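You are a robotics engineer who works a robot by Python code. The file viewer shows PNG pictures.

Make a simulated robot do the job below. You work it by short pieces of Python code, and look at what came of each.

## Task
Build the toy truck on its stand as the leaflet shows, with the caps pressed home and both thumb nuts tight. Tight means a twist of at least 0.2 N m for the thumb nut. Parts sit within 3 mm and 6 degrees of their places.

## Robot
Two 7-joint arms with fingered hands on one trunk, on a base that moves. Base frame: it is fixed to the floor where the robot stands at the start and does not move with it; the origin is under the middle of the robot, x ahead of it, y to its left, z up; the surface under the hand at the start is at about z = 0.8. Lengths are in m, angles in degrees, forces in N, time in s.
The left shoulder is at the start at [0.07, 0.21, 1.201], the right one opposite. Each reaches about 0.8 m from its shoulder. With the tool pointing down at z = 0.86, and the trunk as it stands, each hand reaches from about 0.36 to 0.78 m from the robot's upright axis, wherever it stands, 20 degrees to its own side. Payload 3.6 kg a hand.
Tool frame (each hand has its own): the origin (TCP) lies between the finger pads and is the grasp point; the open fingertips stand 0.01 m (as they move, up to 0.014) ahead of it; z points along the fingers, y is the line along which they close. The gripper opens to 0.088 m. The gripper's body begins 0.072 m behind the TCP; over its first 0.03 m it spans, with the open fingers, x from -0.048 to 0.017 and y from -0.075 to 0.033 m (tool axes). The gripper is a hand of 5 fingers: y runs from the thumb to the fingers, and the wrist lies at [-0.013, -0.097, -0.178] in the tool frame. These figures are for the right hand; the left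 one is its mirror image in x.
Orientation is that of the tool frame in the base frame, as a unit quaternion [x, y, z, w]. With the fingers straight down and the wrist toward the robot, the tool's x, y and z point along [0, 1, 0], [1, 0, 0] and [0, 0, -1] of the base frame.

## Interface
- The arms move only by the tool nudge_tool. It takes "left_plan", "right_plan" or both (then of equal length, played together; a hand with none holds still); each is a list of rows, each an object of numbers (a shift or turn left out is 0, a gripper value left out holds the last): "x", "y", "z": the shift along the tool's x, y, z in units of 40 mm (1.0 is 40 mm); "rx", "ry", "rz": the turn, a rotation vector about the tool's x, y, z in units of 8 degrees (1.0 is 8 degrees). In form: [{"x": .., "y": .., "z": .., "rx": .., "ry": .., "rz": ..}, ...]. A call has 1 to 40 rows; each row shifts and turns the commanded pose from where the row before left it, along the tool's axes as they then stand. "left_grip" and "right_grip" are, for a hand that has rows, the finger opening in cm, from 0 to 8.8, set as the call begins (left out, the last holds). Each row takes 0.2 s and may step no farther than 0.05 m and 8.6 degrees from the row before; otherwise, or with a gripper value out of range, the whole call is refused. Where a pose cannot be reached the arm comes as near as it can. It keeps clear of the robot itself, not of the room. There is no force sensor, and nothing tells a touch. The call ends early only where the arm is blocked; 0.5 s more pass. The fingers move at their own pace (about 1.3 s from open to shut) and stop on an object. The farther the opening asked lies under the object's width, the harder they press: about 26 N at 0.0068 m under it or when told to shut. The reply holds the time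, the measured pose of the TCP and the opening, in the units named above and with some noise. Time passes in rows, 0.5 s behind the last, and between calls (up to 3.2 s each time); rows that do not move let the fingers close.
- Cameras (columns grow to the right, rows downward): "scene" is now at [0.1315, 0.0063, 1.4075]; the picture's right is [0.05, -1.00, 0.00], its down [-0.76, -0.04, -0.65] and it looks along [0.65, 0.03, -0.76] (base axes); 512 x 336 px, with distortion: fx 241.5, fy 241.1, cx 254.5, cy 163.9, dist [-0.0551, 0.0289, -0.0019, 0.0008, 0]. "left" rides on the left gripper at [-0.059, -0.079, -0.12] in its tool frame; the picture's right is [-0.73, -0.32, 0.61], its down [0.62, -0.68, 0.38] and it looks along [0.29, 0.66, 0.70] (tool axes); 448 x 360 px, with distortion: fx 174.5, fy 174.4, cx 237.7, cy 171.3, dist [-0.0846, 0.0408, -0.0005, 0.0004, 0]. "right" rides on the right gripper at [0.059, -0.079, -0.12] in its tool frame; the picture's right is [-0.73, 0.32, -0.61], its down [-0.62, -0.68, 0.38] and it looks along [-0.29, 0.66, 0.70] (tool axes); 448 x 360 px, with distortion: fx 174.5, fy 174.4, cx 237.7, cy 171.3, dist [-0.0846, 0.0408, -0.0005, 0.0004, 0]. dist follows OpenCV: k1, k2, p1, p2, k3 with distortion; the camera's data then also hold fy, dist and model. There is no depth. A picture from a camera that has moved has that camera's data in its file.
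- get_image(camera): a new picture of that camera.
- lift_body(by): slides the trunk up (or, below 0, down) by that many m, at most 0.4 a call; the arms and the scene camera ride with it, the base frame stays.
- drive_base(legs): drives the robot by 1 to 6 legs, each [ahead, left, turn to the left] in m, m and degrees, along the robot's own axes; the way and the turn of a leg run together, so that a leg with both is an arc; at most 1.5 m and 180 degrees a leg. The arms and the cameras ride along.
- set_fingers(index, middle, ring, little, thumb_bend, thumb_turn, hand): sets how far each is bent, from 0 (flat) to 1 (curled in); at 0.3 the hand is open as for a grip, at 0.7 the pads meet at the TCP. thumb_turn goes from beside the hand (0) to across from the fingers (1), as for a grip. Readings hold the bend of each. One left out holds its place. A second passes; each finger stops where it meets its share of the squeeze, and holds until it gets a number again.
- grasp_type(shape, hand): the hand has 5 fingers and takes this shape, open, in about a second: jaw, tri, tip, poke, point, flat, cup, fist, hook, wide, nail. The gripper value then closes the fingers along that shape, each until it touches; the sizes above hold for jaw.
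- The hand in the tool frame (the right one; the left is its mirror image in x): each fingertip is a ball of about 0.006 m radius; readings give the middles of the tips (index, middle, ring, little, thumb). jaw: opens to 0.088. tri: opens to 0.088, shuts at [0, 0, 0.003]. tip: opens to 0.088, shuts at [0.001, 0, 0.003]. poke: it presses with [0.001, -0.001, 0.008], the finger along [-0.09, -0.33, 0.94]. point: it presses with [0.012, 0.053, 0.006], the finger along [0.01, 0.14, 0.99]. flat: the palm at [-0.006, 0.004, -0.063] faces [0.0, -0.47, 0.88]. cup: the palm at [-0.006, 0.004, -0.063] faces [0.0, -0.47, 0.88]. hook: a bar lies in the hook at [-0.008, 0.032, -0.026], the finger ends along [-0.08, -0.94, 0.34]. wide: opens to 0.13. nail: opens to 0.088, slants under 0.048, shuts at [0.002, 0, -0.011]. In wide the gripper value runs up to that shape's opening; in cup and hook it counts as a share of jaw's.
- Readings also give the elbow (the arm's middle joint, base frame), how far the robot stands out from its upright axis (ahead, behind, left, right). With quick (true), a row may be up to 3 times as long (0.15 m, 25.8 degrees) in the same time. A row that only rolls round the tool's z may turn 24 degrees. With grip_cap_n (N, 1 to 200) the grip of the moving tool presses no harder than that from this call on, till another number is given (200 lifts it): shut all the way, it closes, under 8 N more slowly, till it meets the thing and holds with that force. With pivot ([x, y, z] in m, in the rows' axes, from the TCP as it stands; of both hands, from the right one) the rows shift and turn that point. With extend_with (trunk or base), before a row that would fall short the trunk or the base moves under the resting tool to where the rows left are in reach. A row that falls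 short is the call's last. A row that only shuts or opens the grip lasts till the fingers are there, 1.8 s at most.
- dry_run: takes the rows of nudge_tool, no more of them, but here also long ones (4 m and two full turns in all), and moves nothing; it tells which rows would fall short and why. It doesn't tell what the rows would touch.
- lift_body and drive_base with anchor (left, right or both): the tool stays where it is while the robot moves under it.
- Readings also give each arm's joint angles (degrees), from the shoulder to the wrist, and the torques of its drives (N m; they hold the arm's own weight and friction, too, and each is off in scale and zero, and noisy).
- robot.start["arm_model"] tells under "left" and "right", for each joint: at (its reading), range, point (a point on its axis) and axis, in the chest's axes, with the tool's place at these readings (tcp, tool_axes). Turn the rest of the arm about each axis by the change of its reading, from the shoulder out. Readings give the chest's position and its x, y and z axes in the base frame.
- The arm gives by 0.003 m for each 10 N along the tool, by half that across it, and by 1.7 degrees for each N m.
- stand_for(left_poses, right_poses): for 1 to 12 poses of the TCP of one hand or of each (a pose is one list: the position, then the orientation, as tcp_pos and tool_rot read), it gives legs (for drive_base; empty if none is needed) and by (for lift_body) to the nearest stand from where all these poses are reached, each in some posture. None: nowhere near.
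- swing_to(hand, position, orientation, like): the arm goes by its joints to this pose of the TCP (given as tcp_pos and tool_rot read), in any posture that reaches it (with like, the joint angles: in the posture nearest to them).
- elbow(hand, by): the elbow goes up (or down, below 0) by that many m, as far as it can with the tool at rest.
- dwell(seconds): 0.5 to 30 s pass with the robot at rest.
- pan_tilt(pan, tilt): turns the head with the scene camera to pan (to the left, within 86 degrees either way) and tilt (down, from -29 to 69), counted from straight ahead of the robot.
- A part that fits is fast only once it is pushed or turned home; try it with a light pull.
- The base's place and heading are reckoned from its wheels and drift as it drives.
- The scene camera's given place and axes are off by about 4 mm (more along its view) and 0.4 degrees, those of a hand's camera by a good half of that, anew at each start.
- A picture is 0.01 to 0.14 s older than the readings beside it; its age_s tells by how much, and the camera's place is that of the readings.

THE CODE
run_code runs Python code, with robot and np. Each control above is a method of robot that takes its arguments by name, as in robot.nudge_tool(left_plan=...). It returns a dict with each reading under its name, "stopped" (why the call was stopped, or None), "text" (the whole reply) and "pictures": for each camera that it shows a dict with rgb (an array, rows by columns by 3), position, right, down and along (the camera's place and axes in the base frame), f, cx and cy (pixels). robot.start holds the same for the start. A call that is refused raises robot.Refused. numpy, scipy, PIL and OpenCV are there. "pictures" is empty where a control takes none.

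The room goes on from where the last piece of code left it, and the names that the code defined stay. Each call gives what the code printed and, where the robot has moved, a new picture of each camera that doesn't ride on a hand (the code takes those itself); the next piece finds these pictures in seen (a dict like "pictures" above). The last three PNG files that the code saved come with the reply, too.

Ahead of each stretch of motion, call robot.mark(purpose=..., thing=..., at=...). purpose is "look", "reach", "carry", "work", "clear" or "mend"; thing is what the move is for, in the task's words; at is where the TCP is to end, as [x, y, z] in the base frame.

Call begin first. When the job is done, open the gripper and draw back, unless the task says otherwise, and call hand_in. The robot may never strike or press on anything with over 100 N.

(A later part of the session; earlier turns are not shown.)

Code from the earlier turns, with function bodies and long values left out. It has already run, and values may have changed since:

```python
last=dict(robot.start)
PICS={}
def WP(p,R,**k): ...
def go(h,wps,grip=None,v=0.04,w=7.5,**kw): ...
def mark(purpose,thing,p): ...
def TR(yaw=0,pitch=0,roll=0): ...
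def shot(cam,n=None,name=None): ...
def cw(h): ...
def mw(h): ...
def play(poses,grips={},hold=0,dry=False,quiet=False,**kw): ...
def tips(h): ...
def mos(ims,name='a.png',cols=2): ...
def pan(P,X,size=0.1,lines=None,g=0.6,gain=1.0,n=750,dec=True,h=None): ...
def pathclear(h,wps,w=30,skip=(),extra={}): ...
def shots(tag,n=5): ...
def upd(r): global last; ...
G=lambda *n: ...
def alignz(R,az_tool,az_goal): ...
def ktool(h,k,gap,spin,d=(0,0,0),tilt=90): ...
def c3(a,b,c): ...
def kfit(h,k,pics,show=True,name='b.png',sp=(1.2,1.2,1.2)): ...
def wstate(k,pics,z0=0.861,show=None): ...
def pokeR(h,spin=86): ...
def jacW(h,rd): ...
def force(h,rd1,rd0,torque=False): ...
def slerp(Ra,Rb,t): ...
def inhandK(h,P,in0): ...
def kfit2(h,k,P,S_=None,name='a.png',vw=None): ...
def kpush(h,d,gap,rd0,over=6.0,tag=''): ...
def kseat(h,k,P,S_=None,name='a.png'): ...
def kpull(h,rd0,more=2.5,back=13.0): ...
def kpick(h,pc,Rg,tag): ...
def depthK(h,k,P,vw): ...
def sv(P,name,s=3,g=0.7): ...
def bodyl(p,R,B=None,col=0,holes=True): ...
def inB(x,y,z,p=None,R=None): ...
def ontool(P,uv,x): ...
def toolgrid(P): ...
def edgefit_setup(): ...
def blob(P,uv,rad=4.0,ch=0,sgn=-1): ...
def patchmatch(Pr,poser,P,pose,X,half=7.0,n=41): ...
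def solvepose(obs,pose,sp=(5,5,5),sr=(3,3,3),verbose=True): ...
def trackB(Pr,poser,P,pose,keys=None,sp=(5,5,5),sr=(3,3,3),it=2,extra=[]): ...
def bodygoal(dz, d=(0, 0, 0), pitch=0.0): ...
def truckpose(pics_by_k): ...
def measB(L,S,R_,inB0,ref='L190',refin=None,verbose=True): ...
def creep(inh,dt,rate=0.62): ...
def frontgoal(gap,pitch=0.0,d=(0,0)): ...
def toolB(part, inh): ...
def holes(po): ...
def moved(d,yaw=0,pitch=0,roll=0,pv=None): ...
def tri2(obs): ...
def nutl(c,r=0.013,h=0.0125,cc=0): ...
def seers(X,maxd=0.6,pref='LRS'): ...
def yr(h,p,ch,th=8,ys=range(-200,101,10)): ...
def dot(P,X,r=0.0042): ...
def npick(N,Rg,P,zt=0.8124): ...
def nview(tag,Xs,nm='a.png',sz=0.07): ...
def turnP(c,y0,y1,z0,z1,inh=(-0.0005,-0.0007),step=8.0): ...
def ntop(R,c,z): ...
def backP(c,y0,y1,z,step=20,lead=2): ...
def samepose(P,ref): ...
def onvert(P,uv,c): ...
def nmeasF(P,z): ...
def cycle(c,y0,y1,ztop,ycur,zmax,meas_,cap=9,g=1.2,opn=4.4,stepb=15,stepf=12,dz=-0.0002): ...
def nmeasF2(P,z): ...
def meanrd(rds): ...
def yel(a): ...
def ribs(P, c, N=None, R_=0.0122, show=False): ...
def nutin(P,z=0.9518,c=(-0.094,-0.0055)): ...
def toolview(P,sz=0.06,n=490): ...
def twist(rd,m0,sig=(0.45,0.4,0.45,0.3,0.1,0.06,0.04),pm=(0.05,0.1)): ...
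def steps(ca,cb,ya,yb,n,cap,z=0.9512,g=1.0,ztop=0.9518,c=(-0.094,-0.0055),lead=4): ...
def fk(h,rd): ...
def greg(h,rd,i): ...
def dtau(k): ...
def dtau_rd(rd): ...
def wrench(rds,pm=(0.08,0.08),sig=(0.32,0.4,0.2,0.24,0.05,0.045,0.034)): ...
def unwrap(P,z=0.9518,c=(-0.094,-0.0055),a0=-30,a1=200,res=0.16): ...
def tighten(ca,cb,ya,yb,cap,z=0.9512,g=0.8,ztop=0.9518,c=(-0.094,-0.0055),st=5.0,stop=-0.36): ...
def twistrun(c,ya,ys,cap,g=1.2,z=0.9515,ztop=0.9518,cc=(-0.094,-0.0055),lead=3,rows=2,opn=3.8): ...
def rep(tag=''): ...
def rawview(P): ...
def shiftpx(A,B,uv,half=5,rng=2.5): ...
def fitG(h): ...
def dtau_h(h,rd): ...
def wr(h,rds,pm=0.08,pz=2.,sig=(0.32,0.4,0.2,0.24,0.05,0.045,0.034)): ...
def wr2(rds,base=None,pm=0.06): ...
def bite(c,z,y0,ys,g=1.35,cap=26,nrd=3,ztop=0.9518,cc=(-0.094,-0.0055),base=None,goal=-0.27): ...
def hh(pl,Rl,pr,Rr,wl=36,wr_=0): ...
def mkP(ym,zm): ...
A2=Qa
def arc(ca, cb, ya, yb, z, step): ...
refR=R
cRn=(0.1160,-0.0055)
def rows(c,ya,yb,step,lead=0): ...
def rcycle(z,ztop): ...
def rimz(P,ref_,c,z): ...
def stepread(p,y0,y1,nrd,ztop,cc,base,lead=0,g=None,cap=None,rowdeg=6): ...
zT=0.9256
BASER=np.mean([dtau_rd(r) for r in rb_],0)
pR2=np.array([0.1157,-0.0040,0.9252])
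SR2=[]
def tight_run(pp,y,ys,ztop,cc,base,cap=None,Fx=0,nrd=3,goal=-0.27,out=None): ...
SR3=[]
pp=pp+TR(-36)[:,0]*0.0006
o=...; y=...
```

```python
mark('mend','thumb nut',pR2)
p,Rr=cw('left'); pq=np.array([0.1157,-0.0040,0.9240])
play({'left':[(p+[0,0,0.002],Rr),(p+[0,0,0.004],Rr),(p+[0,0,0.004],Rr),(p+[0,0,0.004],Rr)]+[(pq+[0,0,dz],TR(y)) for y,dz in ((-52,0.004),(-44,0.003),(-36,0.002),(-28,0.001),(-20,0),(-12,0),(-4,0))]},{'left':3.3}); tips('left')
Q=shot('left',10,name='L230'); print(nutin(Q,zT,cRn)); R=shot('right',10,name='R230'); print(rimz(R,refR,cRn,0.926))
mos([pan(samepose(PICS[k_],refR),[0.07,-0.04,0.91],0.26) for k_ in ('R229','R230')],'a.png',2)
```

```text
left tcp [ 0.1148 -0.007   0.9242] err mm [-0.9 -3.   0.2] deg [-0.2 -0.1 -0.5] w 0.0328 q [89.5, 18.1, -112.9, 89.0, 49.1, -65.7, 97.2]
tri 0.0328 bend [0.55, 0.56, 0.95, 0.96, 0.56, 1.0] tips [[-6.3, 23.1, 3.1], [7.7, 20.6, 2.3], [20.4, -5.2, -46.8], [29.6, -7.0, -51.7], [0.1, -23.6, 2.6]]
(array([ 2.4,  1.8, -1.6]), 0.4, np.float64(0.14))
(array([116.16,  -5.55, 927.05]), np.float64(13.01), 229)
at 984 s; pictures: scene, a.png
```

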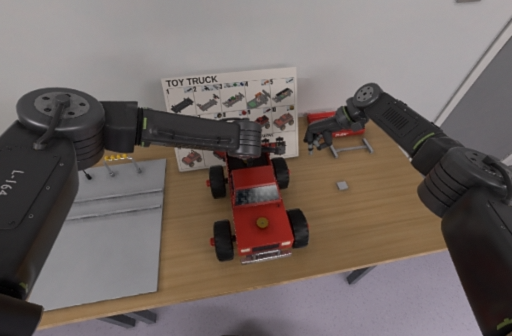

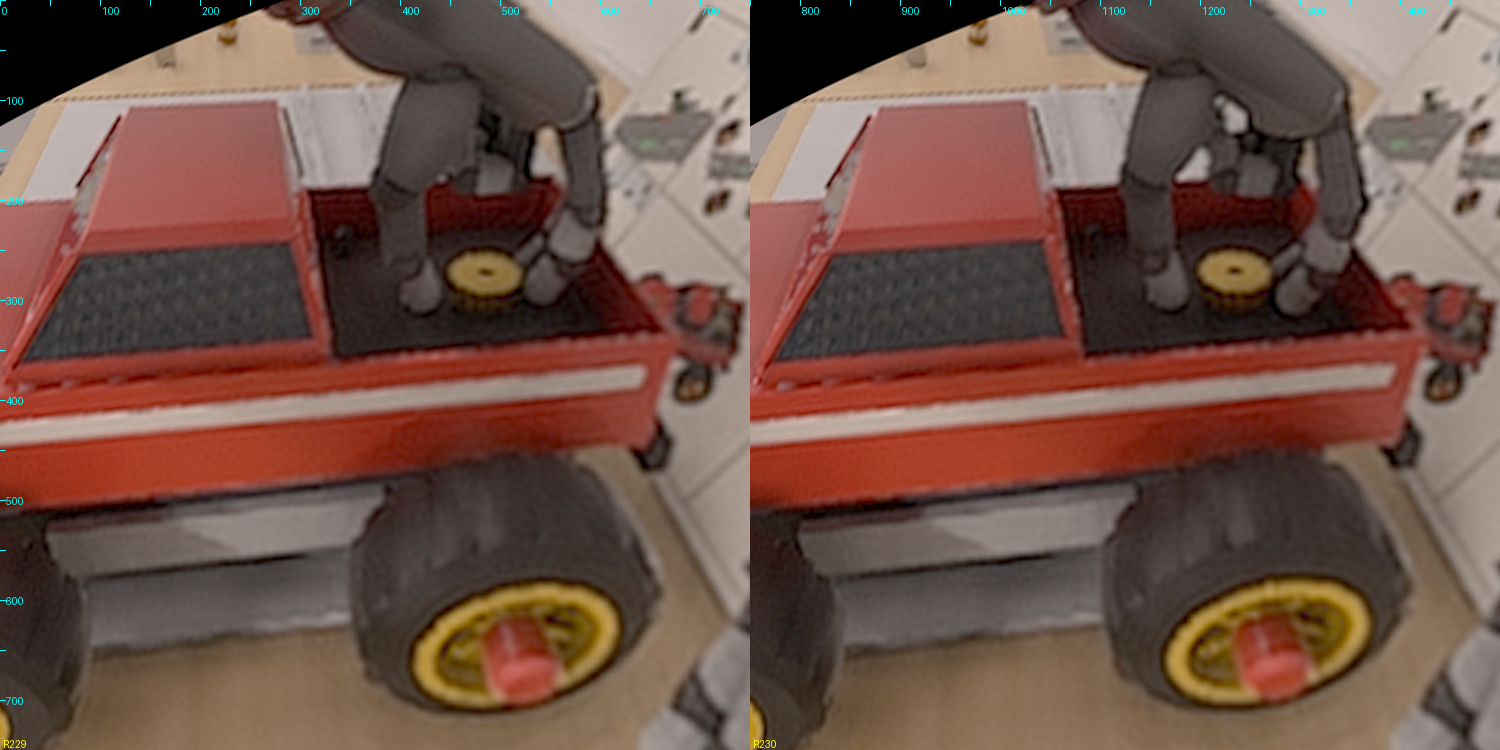

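```python
def bad(o):
    Rt=cw('left')[1]; F=o[2][0]; T_=last['left_fingertips'][4]
    return np.hypot(F[0],F[1])>6.5 or abs(T_[0])>0.005 or last['left_grip_width']<0.0128 or o[4][0][0]<-2.5 or o[4][0][0]>3.6 or o[4][0][2]>-0.9
pp=np.array([0.1170,-0.0026,0.9224]); mark('work','thumb nut',pp)
play({'left':[(pp,TR(-4))]*3},{'left':1.0},grip_cap_n=9,quiet=True); Q=shot('left',4); print(nutin(Q,zT,cRn),wr2(last,BASER))
SR4=[]; y=-4
for i,y2 in enumerate((-17,-23,-29,-35,-41,-47)):
    o=stepread(pp,y,y2,3,zT,cRn,BASER,cap=26 if i==0 else None); y=y2; SR4.append(o)
    if bad(o) or o[2][1][2]<-0.28: break
mos([rawview(o[0]) for o in SR4],'a.png',3)
```

```text
(array([ 2.2,  0.1, -3.2]), -1.2, np.float64(0.08)) (array([ 2.3,  1.3, -1.1]), array([ 0.003, -0.031,  0.045]), 0.049)
987.6 -17 [ 4.6 -1.  -4.2] ph 7.6 0.31 T -0.072 +- 0.04 [-0.106, -0.005, -0.134] Fxyz 5.5 1.8 0.6 w 0.0132 [[-7.3, 7.5, 1.9], [7.9, 11.8, 1.6], [-5.1, -9.3, 1.4]]
at 988 s; pictures: scene, a.png
```

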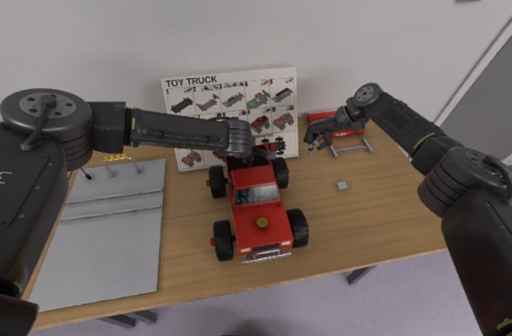

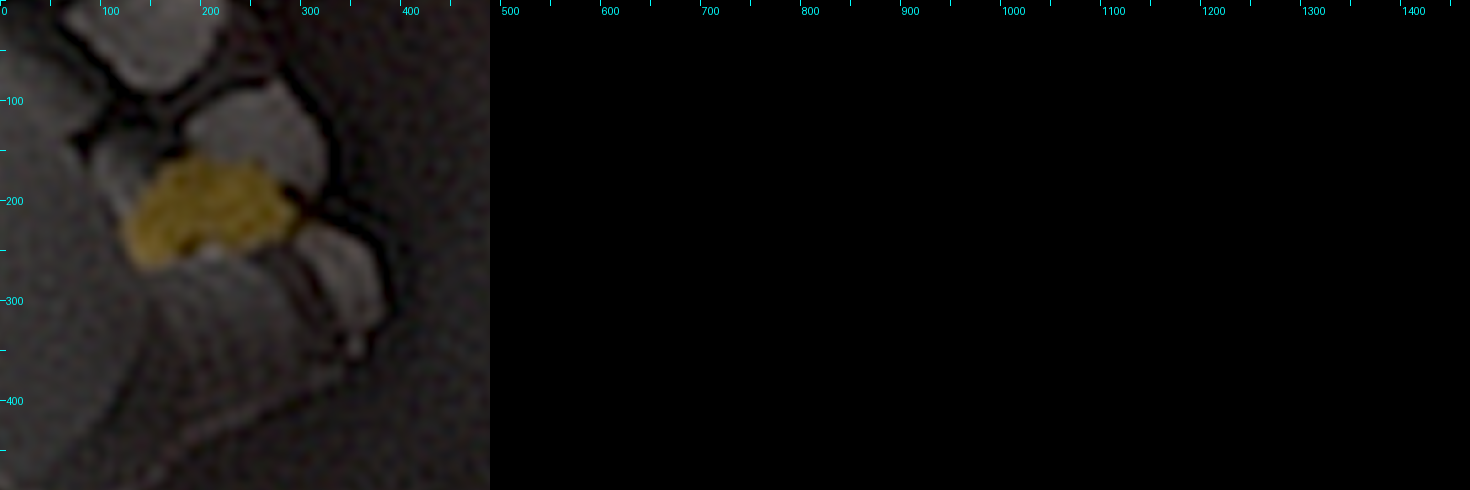

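```python
mark('mend','thumb nut',pp)
pp=np.array([0.1165,-0.0018,0.9230])
play({'left':[(cw('left')[0],TR(-17))]*2+[(pp,TR(y)) for y in (-10,-3)]},{'left':3.2})
Q=shot('left',8); print(nutin(Q,zT,cRn))
```

```text
left tcp [ 0.1169 -0.0047  0.9246] err mm [ 0.4 -2.9  1.6] deg [-0.  -0.4 -0.5] w 0.0342 q [88.4, 18.6, -111.4, 88.7, 48.0, -67.1, 97.0]
(array([-0.5,  0.2, -1.9]), 0.4, np.float64(0.14))
at 990 s; pictures: scene
```

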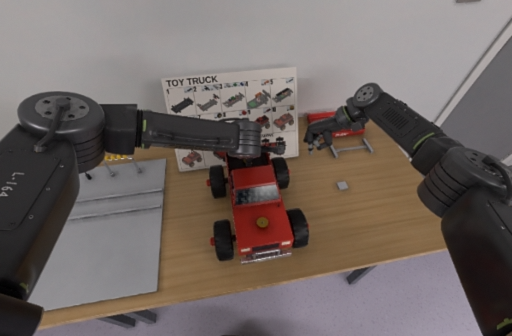

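```python
pp=np.array([0.1163,-0.0025,0.9233]); mark('work','thumb nut',pp)
play({'left':[(pp,TR(-6)),(pp,TR(-8)),(pp,TR(-8))]},{'left':1.0},grip_cap_n=9,quiet=True); Q=shot('left',4); ni=nutin(Q,zT,cRn); print(ni,wr2(last,BASER))
SR5=[]; y=-8
if -0.9<ni[0][0]<1.0 and ni[0][2]<-1.6:
    for i,y2 in enumerate((-20,-26,-32,-38,-44,-50)):
        o=stepread(pp,y,y2,3,zT,cRn,BASER,cap={0:22,2:26}.get(i)); y=y2; SR5.append(o)
        if bad(o) or o[2][1][2]<-0.28: break
    mos([rawview(o[0]) for o in SR5],'a.png',3)
```

```text
(array([ 0.1, -1. , -3.6]), -0.4, np.float64(0.11)) (array([-2. ,  2.1,  1.2]), array([-0.036,  0.012, -0.009]), 0.049)
993.2 -20 [ 2.6 -1.1 -3.2] ph 5.7 0.05 T -0.029 +- 0.04 [-0.135, -0.047, -0.021] Fxyz 4.8 -0.5 -1.0 w 0.013 [[-7.8, 10.9, 3.2], [7.0, 10.8, 1.8], [-3.8, -10.8, 2.5]]
995.1 -26 [ 1.9 -0.7 -2.3] ph -5.8 0.11 T -0.087 +- 0.04 [-0.139, -0.1, -0.059] Fxyz 4.7 0.5 -2.5 w 0.0102 [[-8.7, 9.7, 3.9], [7.5, 11.4, 3.1], [-3.7, -14.1, 3.1]]
at 995 s; pictures: scene, a.png
```

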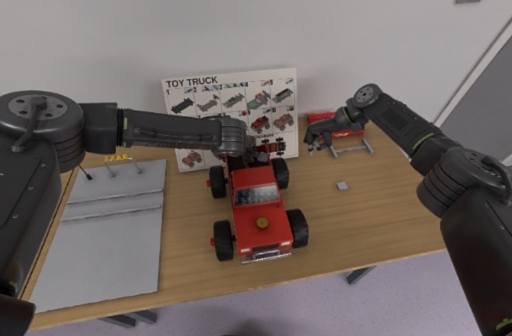

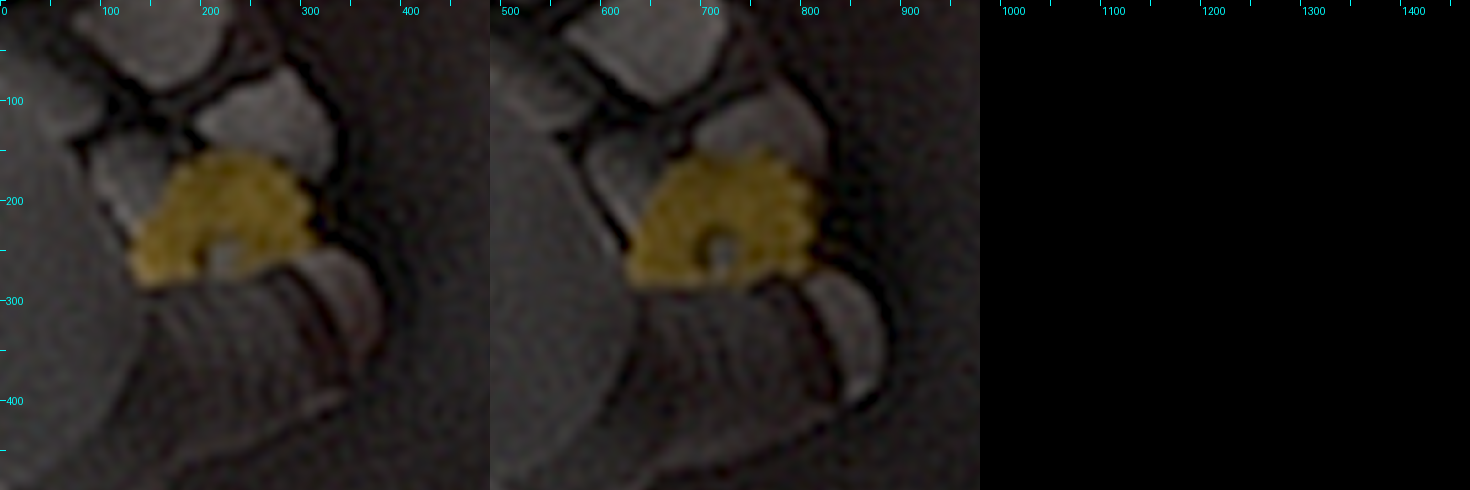

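```python
mark('mend','thumb nut',pp)
pp=np.array([0.1158,-0.0030,0.9250])
play({'left':[(cw('left')[0],TR(-26))]*2+[(pp,TR(y)) for y in (-17,-8,1)]+[(pp,TR(-2)),(pp,TR(-4))]},{'left':3.2})
Q=shot('left',8); print(nutin(Q,zT,cRn))
```

```text
left tcp [ 0.1157 -0.005   0.9254] err mm [-0.1 -2.   0.4] deg [ 0.1 -0.1 -0.4] w 0.0313 q [89.6, 18.3, -112.7, 88.9, 49.3, -65.9, 96.8]
(array([ 0.5,  0.5, -0.6]), -0.4, np.float64(0.12))
at 998 s; pictures: scene
```

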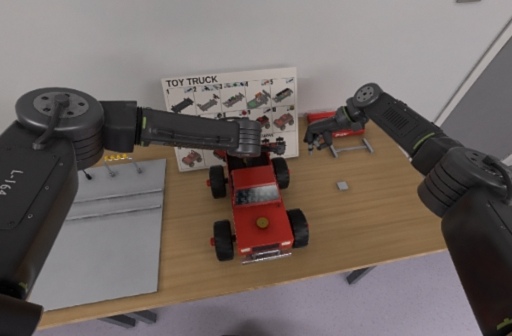

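```python
pp=np.array([0.1158,-0.0032,0.9244]); mark('work','thumb nut',pp)
play({'left':[(pp,TR(-5)),(pp,TR(-6)),(pp,TR(-6))]},{'left':1.0},grip_cap_n=9,quiet=True); Q=shot('left',4); ni=nutin(Q,zT,cRn); print(ni,wr2(last,BASER),mw('left')[0])
SR6=[]; y=-6
if -0.9<ni[0][0]<1.1 and -2.7<ni[0][2]<-0.9:
    for i,y2 in enumerate((-18,-24,-30,-36,-42,-48)):
        o=stepread(pp,y,y2,3,zT,cRn,BASER,cap={0:22,2:26}.get(i)); y=y2; SR6.append(o)
        if bad(o) or o[2][1][2]<-0.28: break
    mos([rawview(o[0]) for o in SR6],'a.png',3)
```

```text
(array([ 1.3,  0.1, -2.3]), -0.3, np.float64(0.12)) (array([0.8, 0.4, 0.9]), array([-0.034, -0.047,  0.011]), 0.049) [ 0.1162 -0.0061  0.9229]
at 999 s; pictures: scene
```

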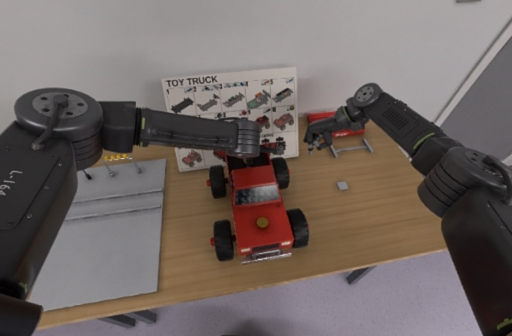

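```python
pp=pp+TR(-10)[:,0]*0.0008+[0,0,0.0004]
for i,y2 in enumerate((-18,-24,-30,-36,-42,-48)):
    o=stepread(pp,y,y2,3,zT,cRn,BASER,cap={0:20,1:23,2:26}.get(i)); y=y2; SR6.append(o)
    if bad(o) or o[2][1][2]<-0.28: break
mos([rawview(o[0]) for o in SR6],'a.png',3)
```

```text
1001.4 -18 [ 1.4 -0.2 -2.1] ph 0.2 0.08 T -0.041 +- 0.04 [-0.155, -0.002, -0.087] Fxyz 2.3 1.0 0.7 w 0.0165 [[-8.5, 13.6, 2.5], [9.2, 14.3, 3.4], [-1.3, -14.4, 3.0]]
1003.1 -24 [ 1.4  0.5 -1.1] ph -2.0 0.13 T -0.202 +- 0.041 [-0.221, -0.261, -0.131] Fxyz 0.6 0.8 0.9 w 0.0166 [[-7.3, 13.6, 2.3], [7.3, 15.3, 2.8], [0.3, -15.6, 2.7]]
1004.9 -30 [-4.1 -5.   0.2] ph -3.1 0.05 T -0.009 +- 0.041 [0.021, -0.044, 0.039] Fxyz -5.4 -12.4 -1.0 w 0.0081 [[-6.7, 11.6, 4.9], [7.0, 11.3, 3.6], [8.4, 4.9, -4.2]]
at 1005 s; pictures: scene, a.png
```

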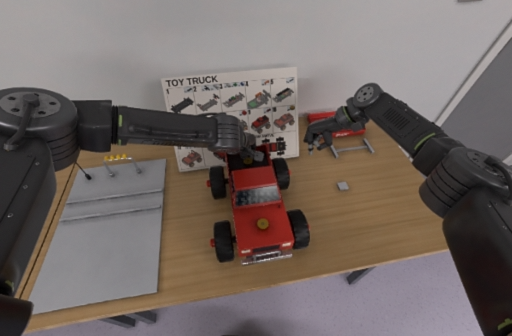

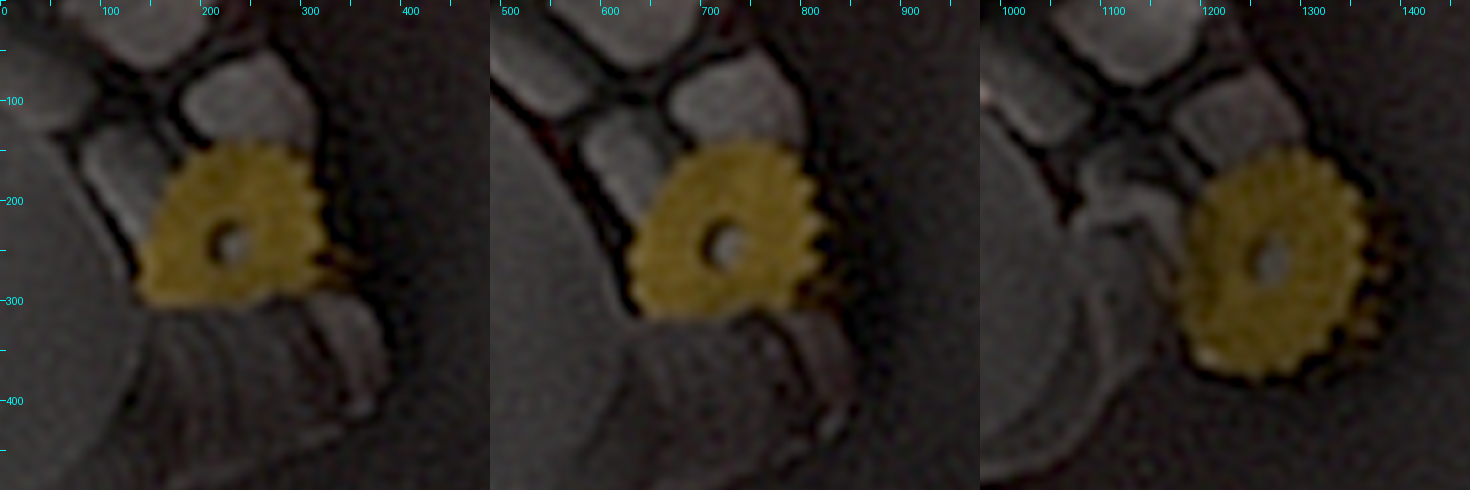

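```python
mark('clear','thumb nut',[0.115,-0.004,0.99])
p,Rr=cw('left')
play({'left':[(p+[0,0,0.002],Rr),(p+[0,0,0.004],Rr),(p+[0,0,0.005],Rr),(p+[0,0,0.012],Rr)]},{'left':3.4},grip_cap_n=9)
Q=shot('left',8,name='L231'); print(nutin(Q,zT,cRn)); R=shot('right',10,name='R231'); print(rimz(R,refR,cRn,0.926))
wl=[WP([0.116,-0.003,0.975],TR(-50),v=0.025),WP([0.085,-0.003,1.012],TR(-78)),WP([-0.04,-0.004,1.012],TR(-97)),WP([-0.092,-0.0045,0.975],TR(-100),v=0.025),WP([-0.0940,-0.0045,0.953],TR(-102),v=0.01)]
print(pathclear('left',wl,36,skip=('studR','studF','bed','hood','bulkR','deck')))
r=go('left',wl,dry=True)
```

```text
left tcp [ 0.1148 -0.0047  0.935 ] err mm [-1.1 -2.3 -1.8] deg [ 0.1 -0.3 -0.4] w 0.0326 q [91.5, 24.9, -113.2, 91.8, 52.2, -48.2, 71.1]
(array([ 0.2, -0.4,  9.8]), -0.4, np.float64(0.11))
(array([116.52,  -5.67, 926.36]), np.float64(13.23), 240)
[(10, 'tail', 1), (16, 'tail', 1), (28, 'tail', 1), (35, 'cab', 10), (35, 'cab', 9), (33, 'cab', 9), (29, 'cab', 9), (25, 'cab', 9), (25, 'cab', 9), (24, 'cab', 9), (28, 'cab', 9), (36, 'wind', 9), (40, 'wind', 9), (43, 'wind', 9), (40, 'cab', 16), (37, 'cab', 16)]
16 rows: every row is in reach
at 1006 s; pictures: scene
```

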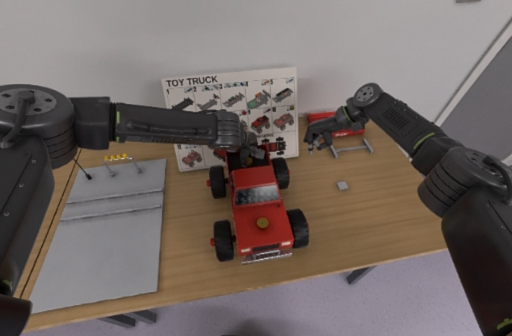

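```python
wl=[WP([0.116,-0.003,0.975],TR(-50),v=0.025),WP([0.085,-0.003,1.012],TR(-78)),WP([-0.04,-0.004,1.012],TR(-94)),WP([-0.092,-0.0045,0.978],TR(-97),v=0.025),WP([-0.0940,-0.0045,0.9515],TR(-102),v=0.008)]
mark('reach','thumb nut',[-0.094,-0.0045,0.951])
go('left',wl,grip=3.8)
rb_=[upd(robot.dwell(seconds=0.5)) for i in range(4)]; BASEF=np.mean([dtau_rd(r) for r in rb_],0); print(BASEF.round(3))
Q=shot('left',10,name='L232'); print(nutin(Q,0.9518),np.mean([r['left_tcp_pos'][2] for r in rb_]), wr2(rb_,BASEF))
mos([rawview(Q)],'a.png',1)
```

```text
left tcp [-0.093  -0.0037  0.949 ] err mm [ 1.   0.8 -2.5] deg [-0.1 -0.  -0.3] w 0.0356 q [93.5, 34.2, -111.8, 118.8, 86.2, -34.2, -5.8]
[ 0.146  0.108  0.06  -0.06  -0.028 -0.023  0.001]
(array([-1.7, -1.4, -2.8]), 2.3, np.float64(0.09)) 0.949075 (array([0., 0., 0.]), array([0., 0., 0.]), 0.043)
at 1012 s; pictures: scene, a.png
```

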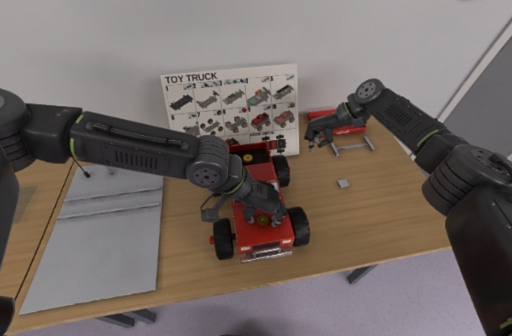

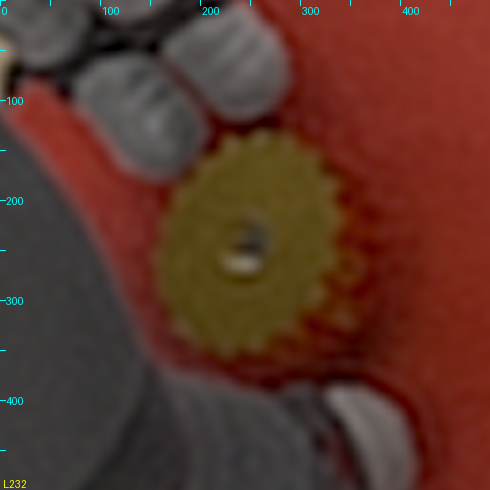

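```python
pp=np.array([-0.0957,-0.0027,0.9526]); mark('work','thumb nut',pp)
play({'left':[(pp,TR(-104)),(pp,TR(-106))]},quiet=True); Q=shot('left',6); ni=nutin(Q,0.9518); print(ni,mw('left')[0])
```

```text
(array([ 0. ,  0.1, -0.7]), 2.1, np.float64(0.07)) [-0.0946 -0.0031  0.9506]
at 1013 s; pictures: scene
```

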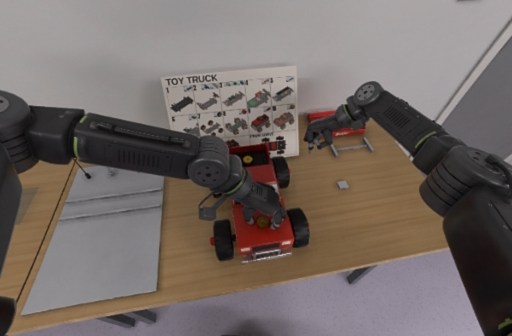

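```python
pp=np.array([-0.0959,-0.0027,0.9517])
play({'left':[(pp,TR(-107)),(pp,TR(-108)),(pp,TR(-108))]},{'left':1.0},grip_cap_n=9,quiet=True); Q=shot('left',4); ni=nutin(Q,0.9518); print(ni,wr2(last,BASEF),mw('left')[0])
SF=[]; y=-108; cFn=(-0.094,-0.0055)
if -0.7<ni[0][0]<1.4 and -2.9<ni[0][2]<-1.0:
    for i,y2 in enumerate((-120,-126,-132,-138,-144,-150)):
        o=stepread(pp,y,y2,3,0.9518,cFn,BASEF,cap={0:20,1:22}.get(i)); y=y2; SF.append(o)
        if bad(o) or o[2][1][2]<-0.26: break
    mos([rawview(o[0]) for o in SF],'a.png',3)
```

```text
(array([ 1. , -0. , -1.8]), 2.7, np.float64(0.09)) (array([0.3, 0.3, 1.9]), array([-0.017,  0.009,  0.024]), 0.058) [-0.0956 -0.0041  0.9499]
1016.5 -120 [ 0.5 -0.2 -2. ] ph 5.8 0.05 T -0.054 +- 0.046 [-0.143, -0.07, -0.057] Fxyz -1.5 1.1 1.1 w 0.0165 [[-8.0, 12.0, 3.1], [8.2, 14.0, 3.2], [-1.8, -15.2, 1.8]]
1018.1 -126 [ 2.6  0.5 -1. ] ph -6.0 0.15 T -0.134 +- 0.045 [-0.221, -0.129, -0.146] Fxyz 2.6 0.6 0.8 w 0.0157 [[-6.9, 12.3, 3.0], [8.2, 14.0, 3.2], [-0.6, -14.1, 1.7]]
1020.0 -132 [ 6.4  0.9 -0.6] ph -4.1 0.08 T -0.2 +- 0.044 [-0.232, -0.21, -0.17] Fxyz 7.8 0.3 0.4 w 0.0153 [[-6.4, 9.9, 3.3], [4.7, 16.2, 2.8], [0.7, -13.9, 2.1]]
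at 1020 s; pictures: scene, a.png
```

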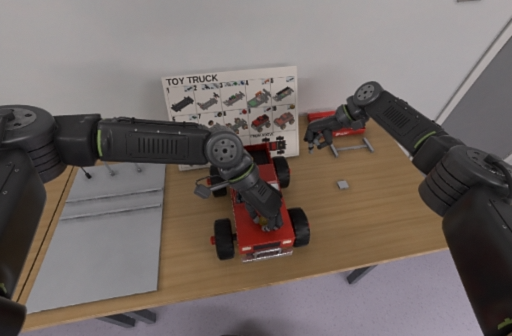

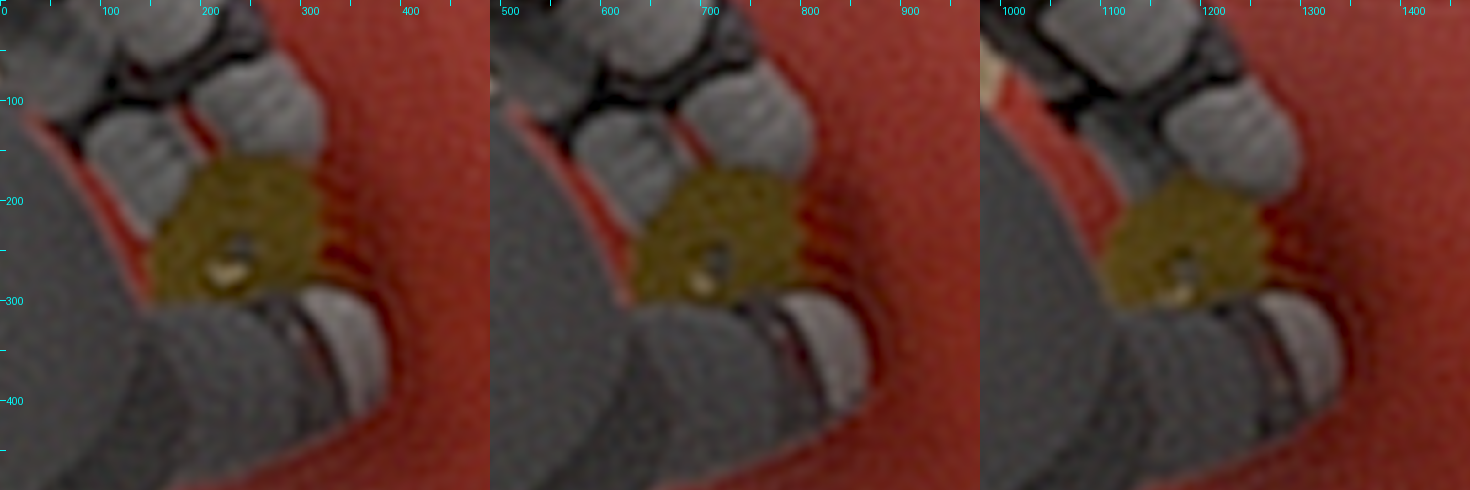

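```python
mark('work','thumb nut',pp)
pp=np.array([-0.0951,-0.0030,0.9517])
play({'left':[(cw('left')[0],TR(-132))]*2+[(pp,TR(y)) for y in (-123,-114,-105,-107,-109)]},{'left':3.5},grip_cap_n=9)
Q=shot('left',10,name='L233'); print(nutin(Q,0.9518),mw('left')[0])
```

```text
left tcp [-0.0949 -0.0034  0.9507] err mm [ 0.2 -0.4 -1. ] deg [-0.3  0.2 -0.6] w 0.0348 q [94.1, 33.5, -111.7, 116.6, 97.1, -35.2, -20.7]
(array([ 1.1, -0.3, -1.2]), 1.9, np.float64(0.08)) [-0.0949 -0.0034  0.9507]
at 1023 s; pictures: scene
```

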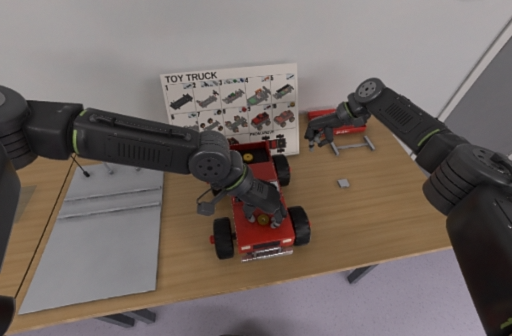

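```python
pp=np.array([-0.0939,-0.0033,0.9512]); mark('work','thumb nut',pp)
play({'left':[(pp,TR(-110.5)),(pp,TR(-112)),(pp,TR(-112))]},{'left':1.0},grip_cap_n=9,quiet=True); Q=shot('left',4); ni=nutin(Q,0.9518); print(ni,wr2(last,BASEF),mw('left')[0])
SF2=[]; y=-112
if -1.0<ni[0][0]<0.9 and -2.9<ni[0][2]<-1.0:
    for i,y2 in enumerate((-126,-132,-137,-142,-147,-152)):
        o=stepread(pp,y,y2,3,0.9518,cFn,BASEF,cap={0:20,1:22,3:24}.get(i)); y=y2; SF2.append(o)
        if bad(o) or o[2][1][2]<-0.26: break
        pp=pp+TR(y)[:,0]*float(np.clip((o[4][0][0]-0.4)*0.0006,-0.001,0.001))
    mos([rawview(o[0]) for o in SF2],'a.png',3)
```

```text
(array([ 0.5,  1.1, -1.3]), 1.7, np.float64(0.06)) (array([0.9, 0. , 1.5]), array([-0.004,  0.028,  0.01 ]), 0.057) [-0.0939 -0.0027  0.9509]
1026.2 -126 [-0.2  0.7 -1.4] ph 0.1 0.08 T -0.137 +- 0.045 [-0.129, -0.127, -0.156] Fxyz -0.5 1.0 0.3 w 0.0184 [[-7.1, 15.0, 2.5], [9.2, 14.1, 2.4], [-2.3, -14.5, 1.5]]
1028.0 -132 [-1.   0.3 -1.8] ph -2.2 0.06 T -0.194 +- 0.044 [-0.195, -0.19, -0.203] Fxyz -2.0 2.2 0.1 w 0.0176 [[-7.6, 15.9, 2.7], [5.9, 13.6, 2.6], [-1.3, -15.0, 1.6]]
1029.8 -137 [-0.1  0.1 -1.3] ph 7.8 0.09 T -0.25 +- 0.044 [-0.302, -0.236, -0.25] Fxyz -1.5 2.9 -1.2 w 0.0162 [[-7.0, 14.2, 2.8], [6.8, 14.9, 3.9], [0.2, -15.1, 2.0]]
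1031.6 -142 [ 0.8 -0.4 -2.3] ph 8.9 0.1 T -0.173 +- 0.043 [-0.299, -0.164, -0.177] Fxyz 0.0 3.2 -2.1 w 0.0162 [[-7.0, 12.5, 2.3], [7.8, 13.9, 4.0], [0.2, -15.1, 2.0]]
1033.4 -147 [ 0.6  0.2 -1.7] ph -2.4 0.05 T -0.157 +- 0.043 [-0.24, -0.145, -0.18] Fxyz -0.6 3.1 0.1 w 0.0162 [[-7.0, 13.7, 2.7], [7.8, 13.9, 4.0], [0.8, -14.7, 1.8]]
1035.2 -152 [ 0.6 -0.2 -2.4] ph -8.2 0.08 T -0.207 +- 0.041 [-0.236, -0.18, -0.248] Fxyz -0.2 1.2 -2.0 w 0.0168 [[-5.9, 14.2, 1.8], [7.8, 13.9, 4.0], [0.8, -14.7, 1.8]]
at 1035 s; pictures: scene, a.png
```

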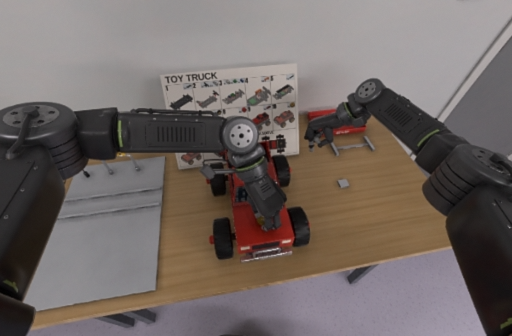

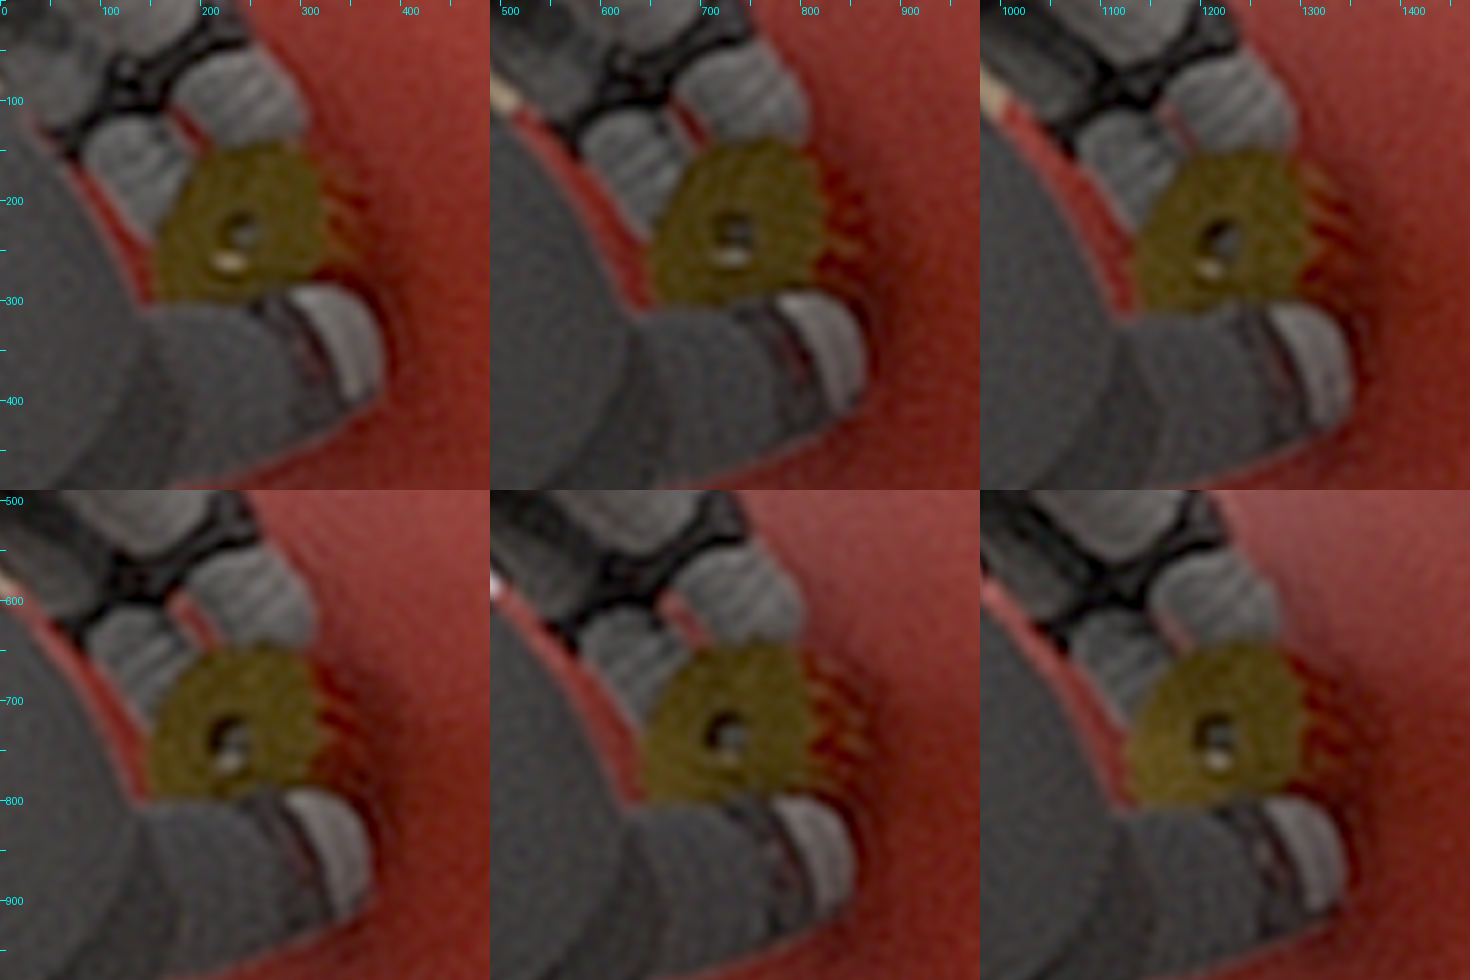

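```python
for i,y2 in enumerate((-158,-164,-170,-176,-182)):
    o=stepread(pp,y,y2,4,0.9518,cFn,BASEF); y=y2; SF2.append(o)
    if bad(o) or o[2][1][2]<-0.29: break
    pp=pp+TR(y)[:,0]*float(np.clip((o[4][0][0]-0.4)*0.0006,-0.001,0.001))
print(last['left_joint angles'])
mos([rawview(o[0]) for o in SF2[6:]],'a.png',3)
```

```text
1037.4 -158 [ 0.8 -0.5 -2.2] ph -8.3 0.1 T -0.188 +- 0.037 [-0.258, -0.203, -0.184, -0.194] Fxyz 1.2 0.7 -2.3 w 0.0169 [[-4.5, 13.8, 3.6], [7.8, 13.9, 4.0], [0.1, -15.8, 1.8]]
1039.6 -164 [-3.1 -6.9  0.7] ph -9.5 0.08 T 0.082 +- 0.037 [-0.052, 0.058, 0.042, 0.127] Fxyz -6.2 -11.0 -5.0 w 0.0072 [[-6.6, 11.8, 2.9], [6.6, 10.6, 4.5], [8.2, 5.5, -4.6]]
[87.8, 21.0, -102.1, 95.1, 125.0, -71.4, -87.0]
at 1040 s; pictures: scene, a.png
```

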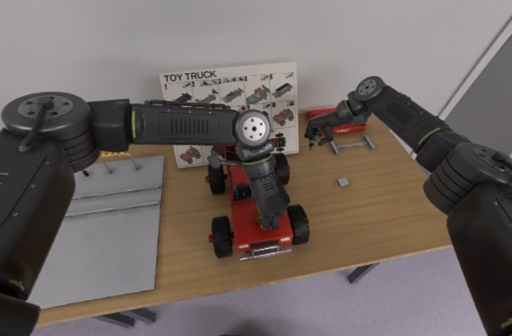

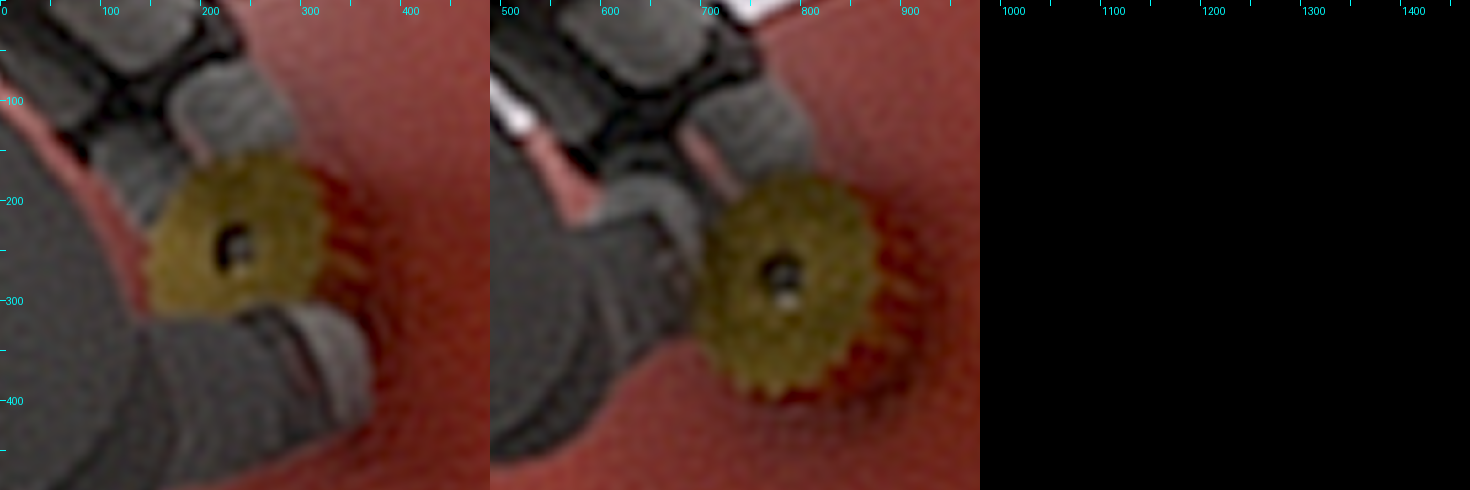

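```python
mark('clear','thumb nut',[-0.094,-0.003,0.99])
p,Rr=cw('left')
play({'left':[(p+[0,0,0.002],Rr),(p+[0,0,0.004],Rr),(p+[0,0,0.005],Rr),(p+[0,0,0.014],TR(-160)),(p+[0,0,0.03],TR(-152))]},{'left':3.6},grip_cap_n=9)
L,S,R=shots('234'); print(nutin(L,0.9518))
mos([pan(L,[-0.094,-0.005,0.95],0.09),pan(samepose(R,refR),[0.07,-0.04,0.91],0.26),pan(S,[0,0,0.92],0.42),pan(A2,[0.067,-0.004,0.915],0.15,g=0.5,gain=1.5)],'a.png',2)
print(seers(np.array([0.067,-0.048,0.918]),0.3)[:3])
```

```text
left tcp [-0.0946 -0.0025  0.9801] err mm [ 0.1  0.4 -1.1] deg [-0.1  0.1 -0.7] w 0.0358 q [93.4, 25.0, -103.8, 100.8, 127.5, -64.1, -76.3]
(array([ 1. , -0.9, 28.6]), 9.0, np.float64(0.05))
[(0.094, 'L120', 55, 7), (0.1, 'L121', 50, -31), (0.111, 'R84', 68, 97)]
at 1041 s; pictures: scene, a.png
```

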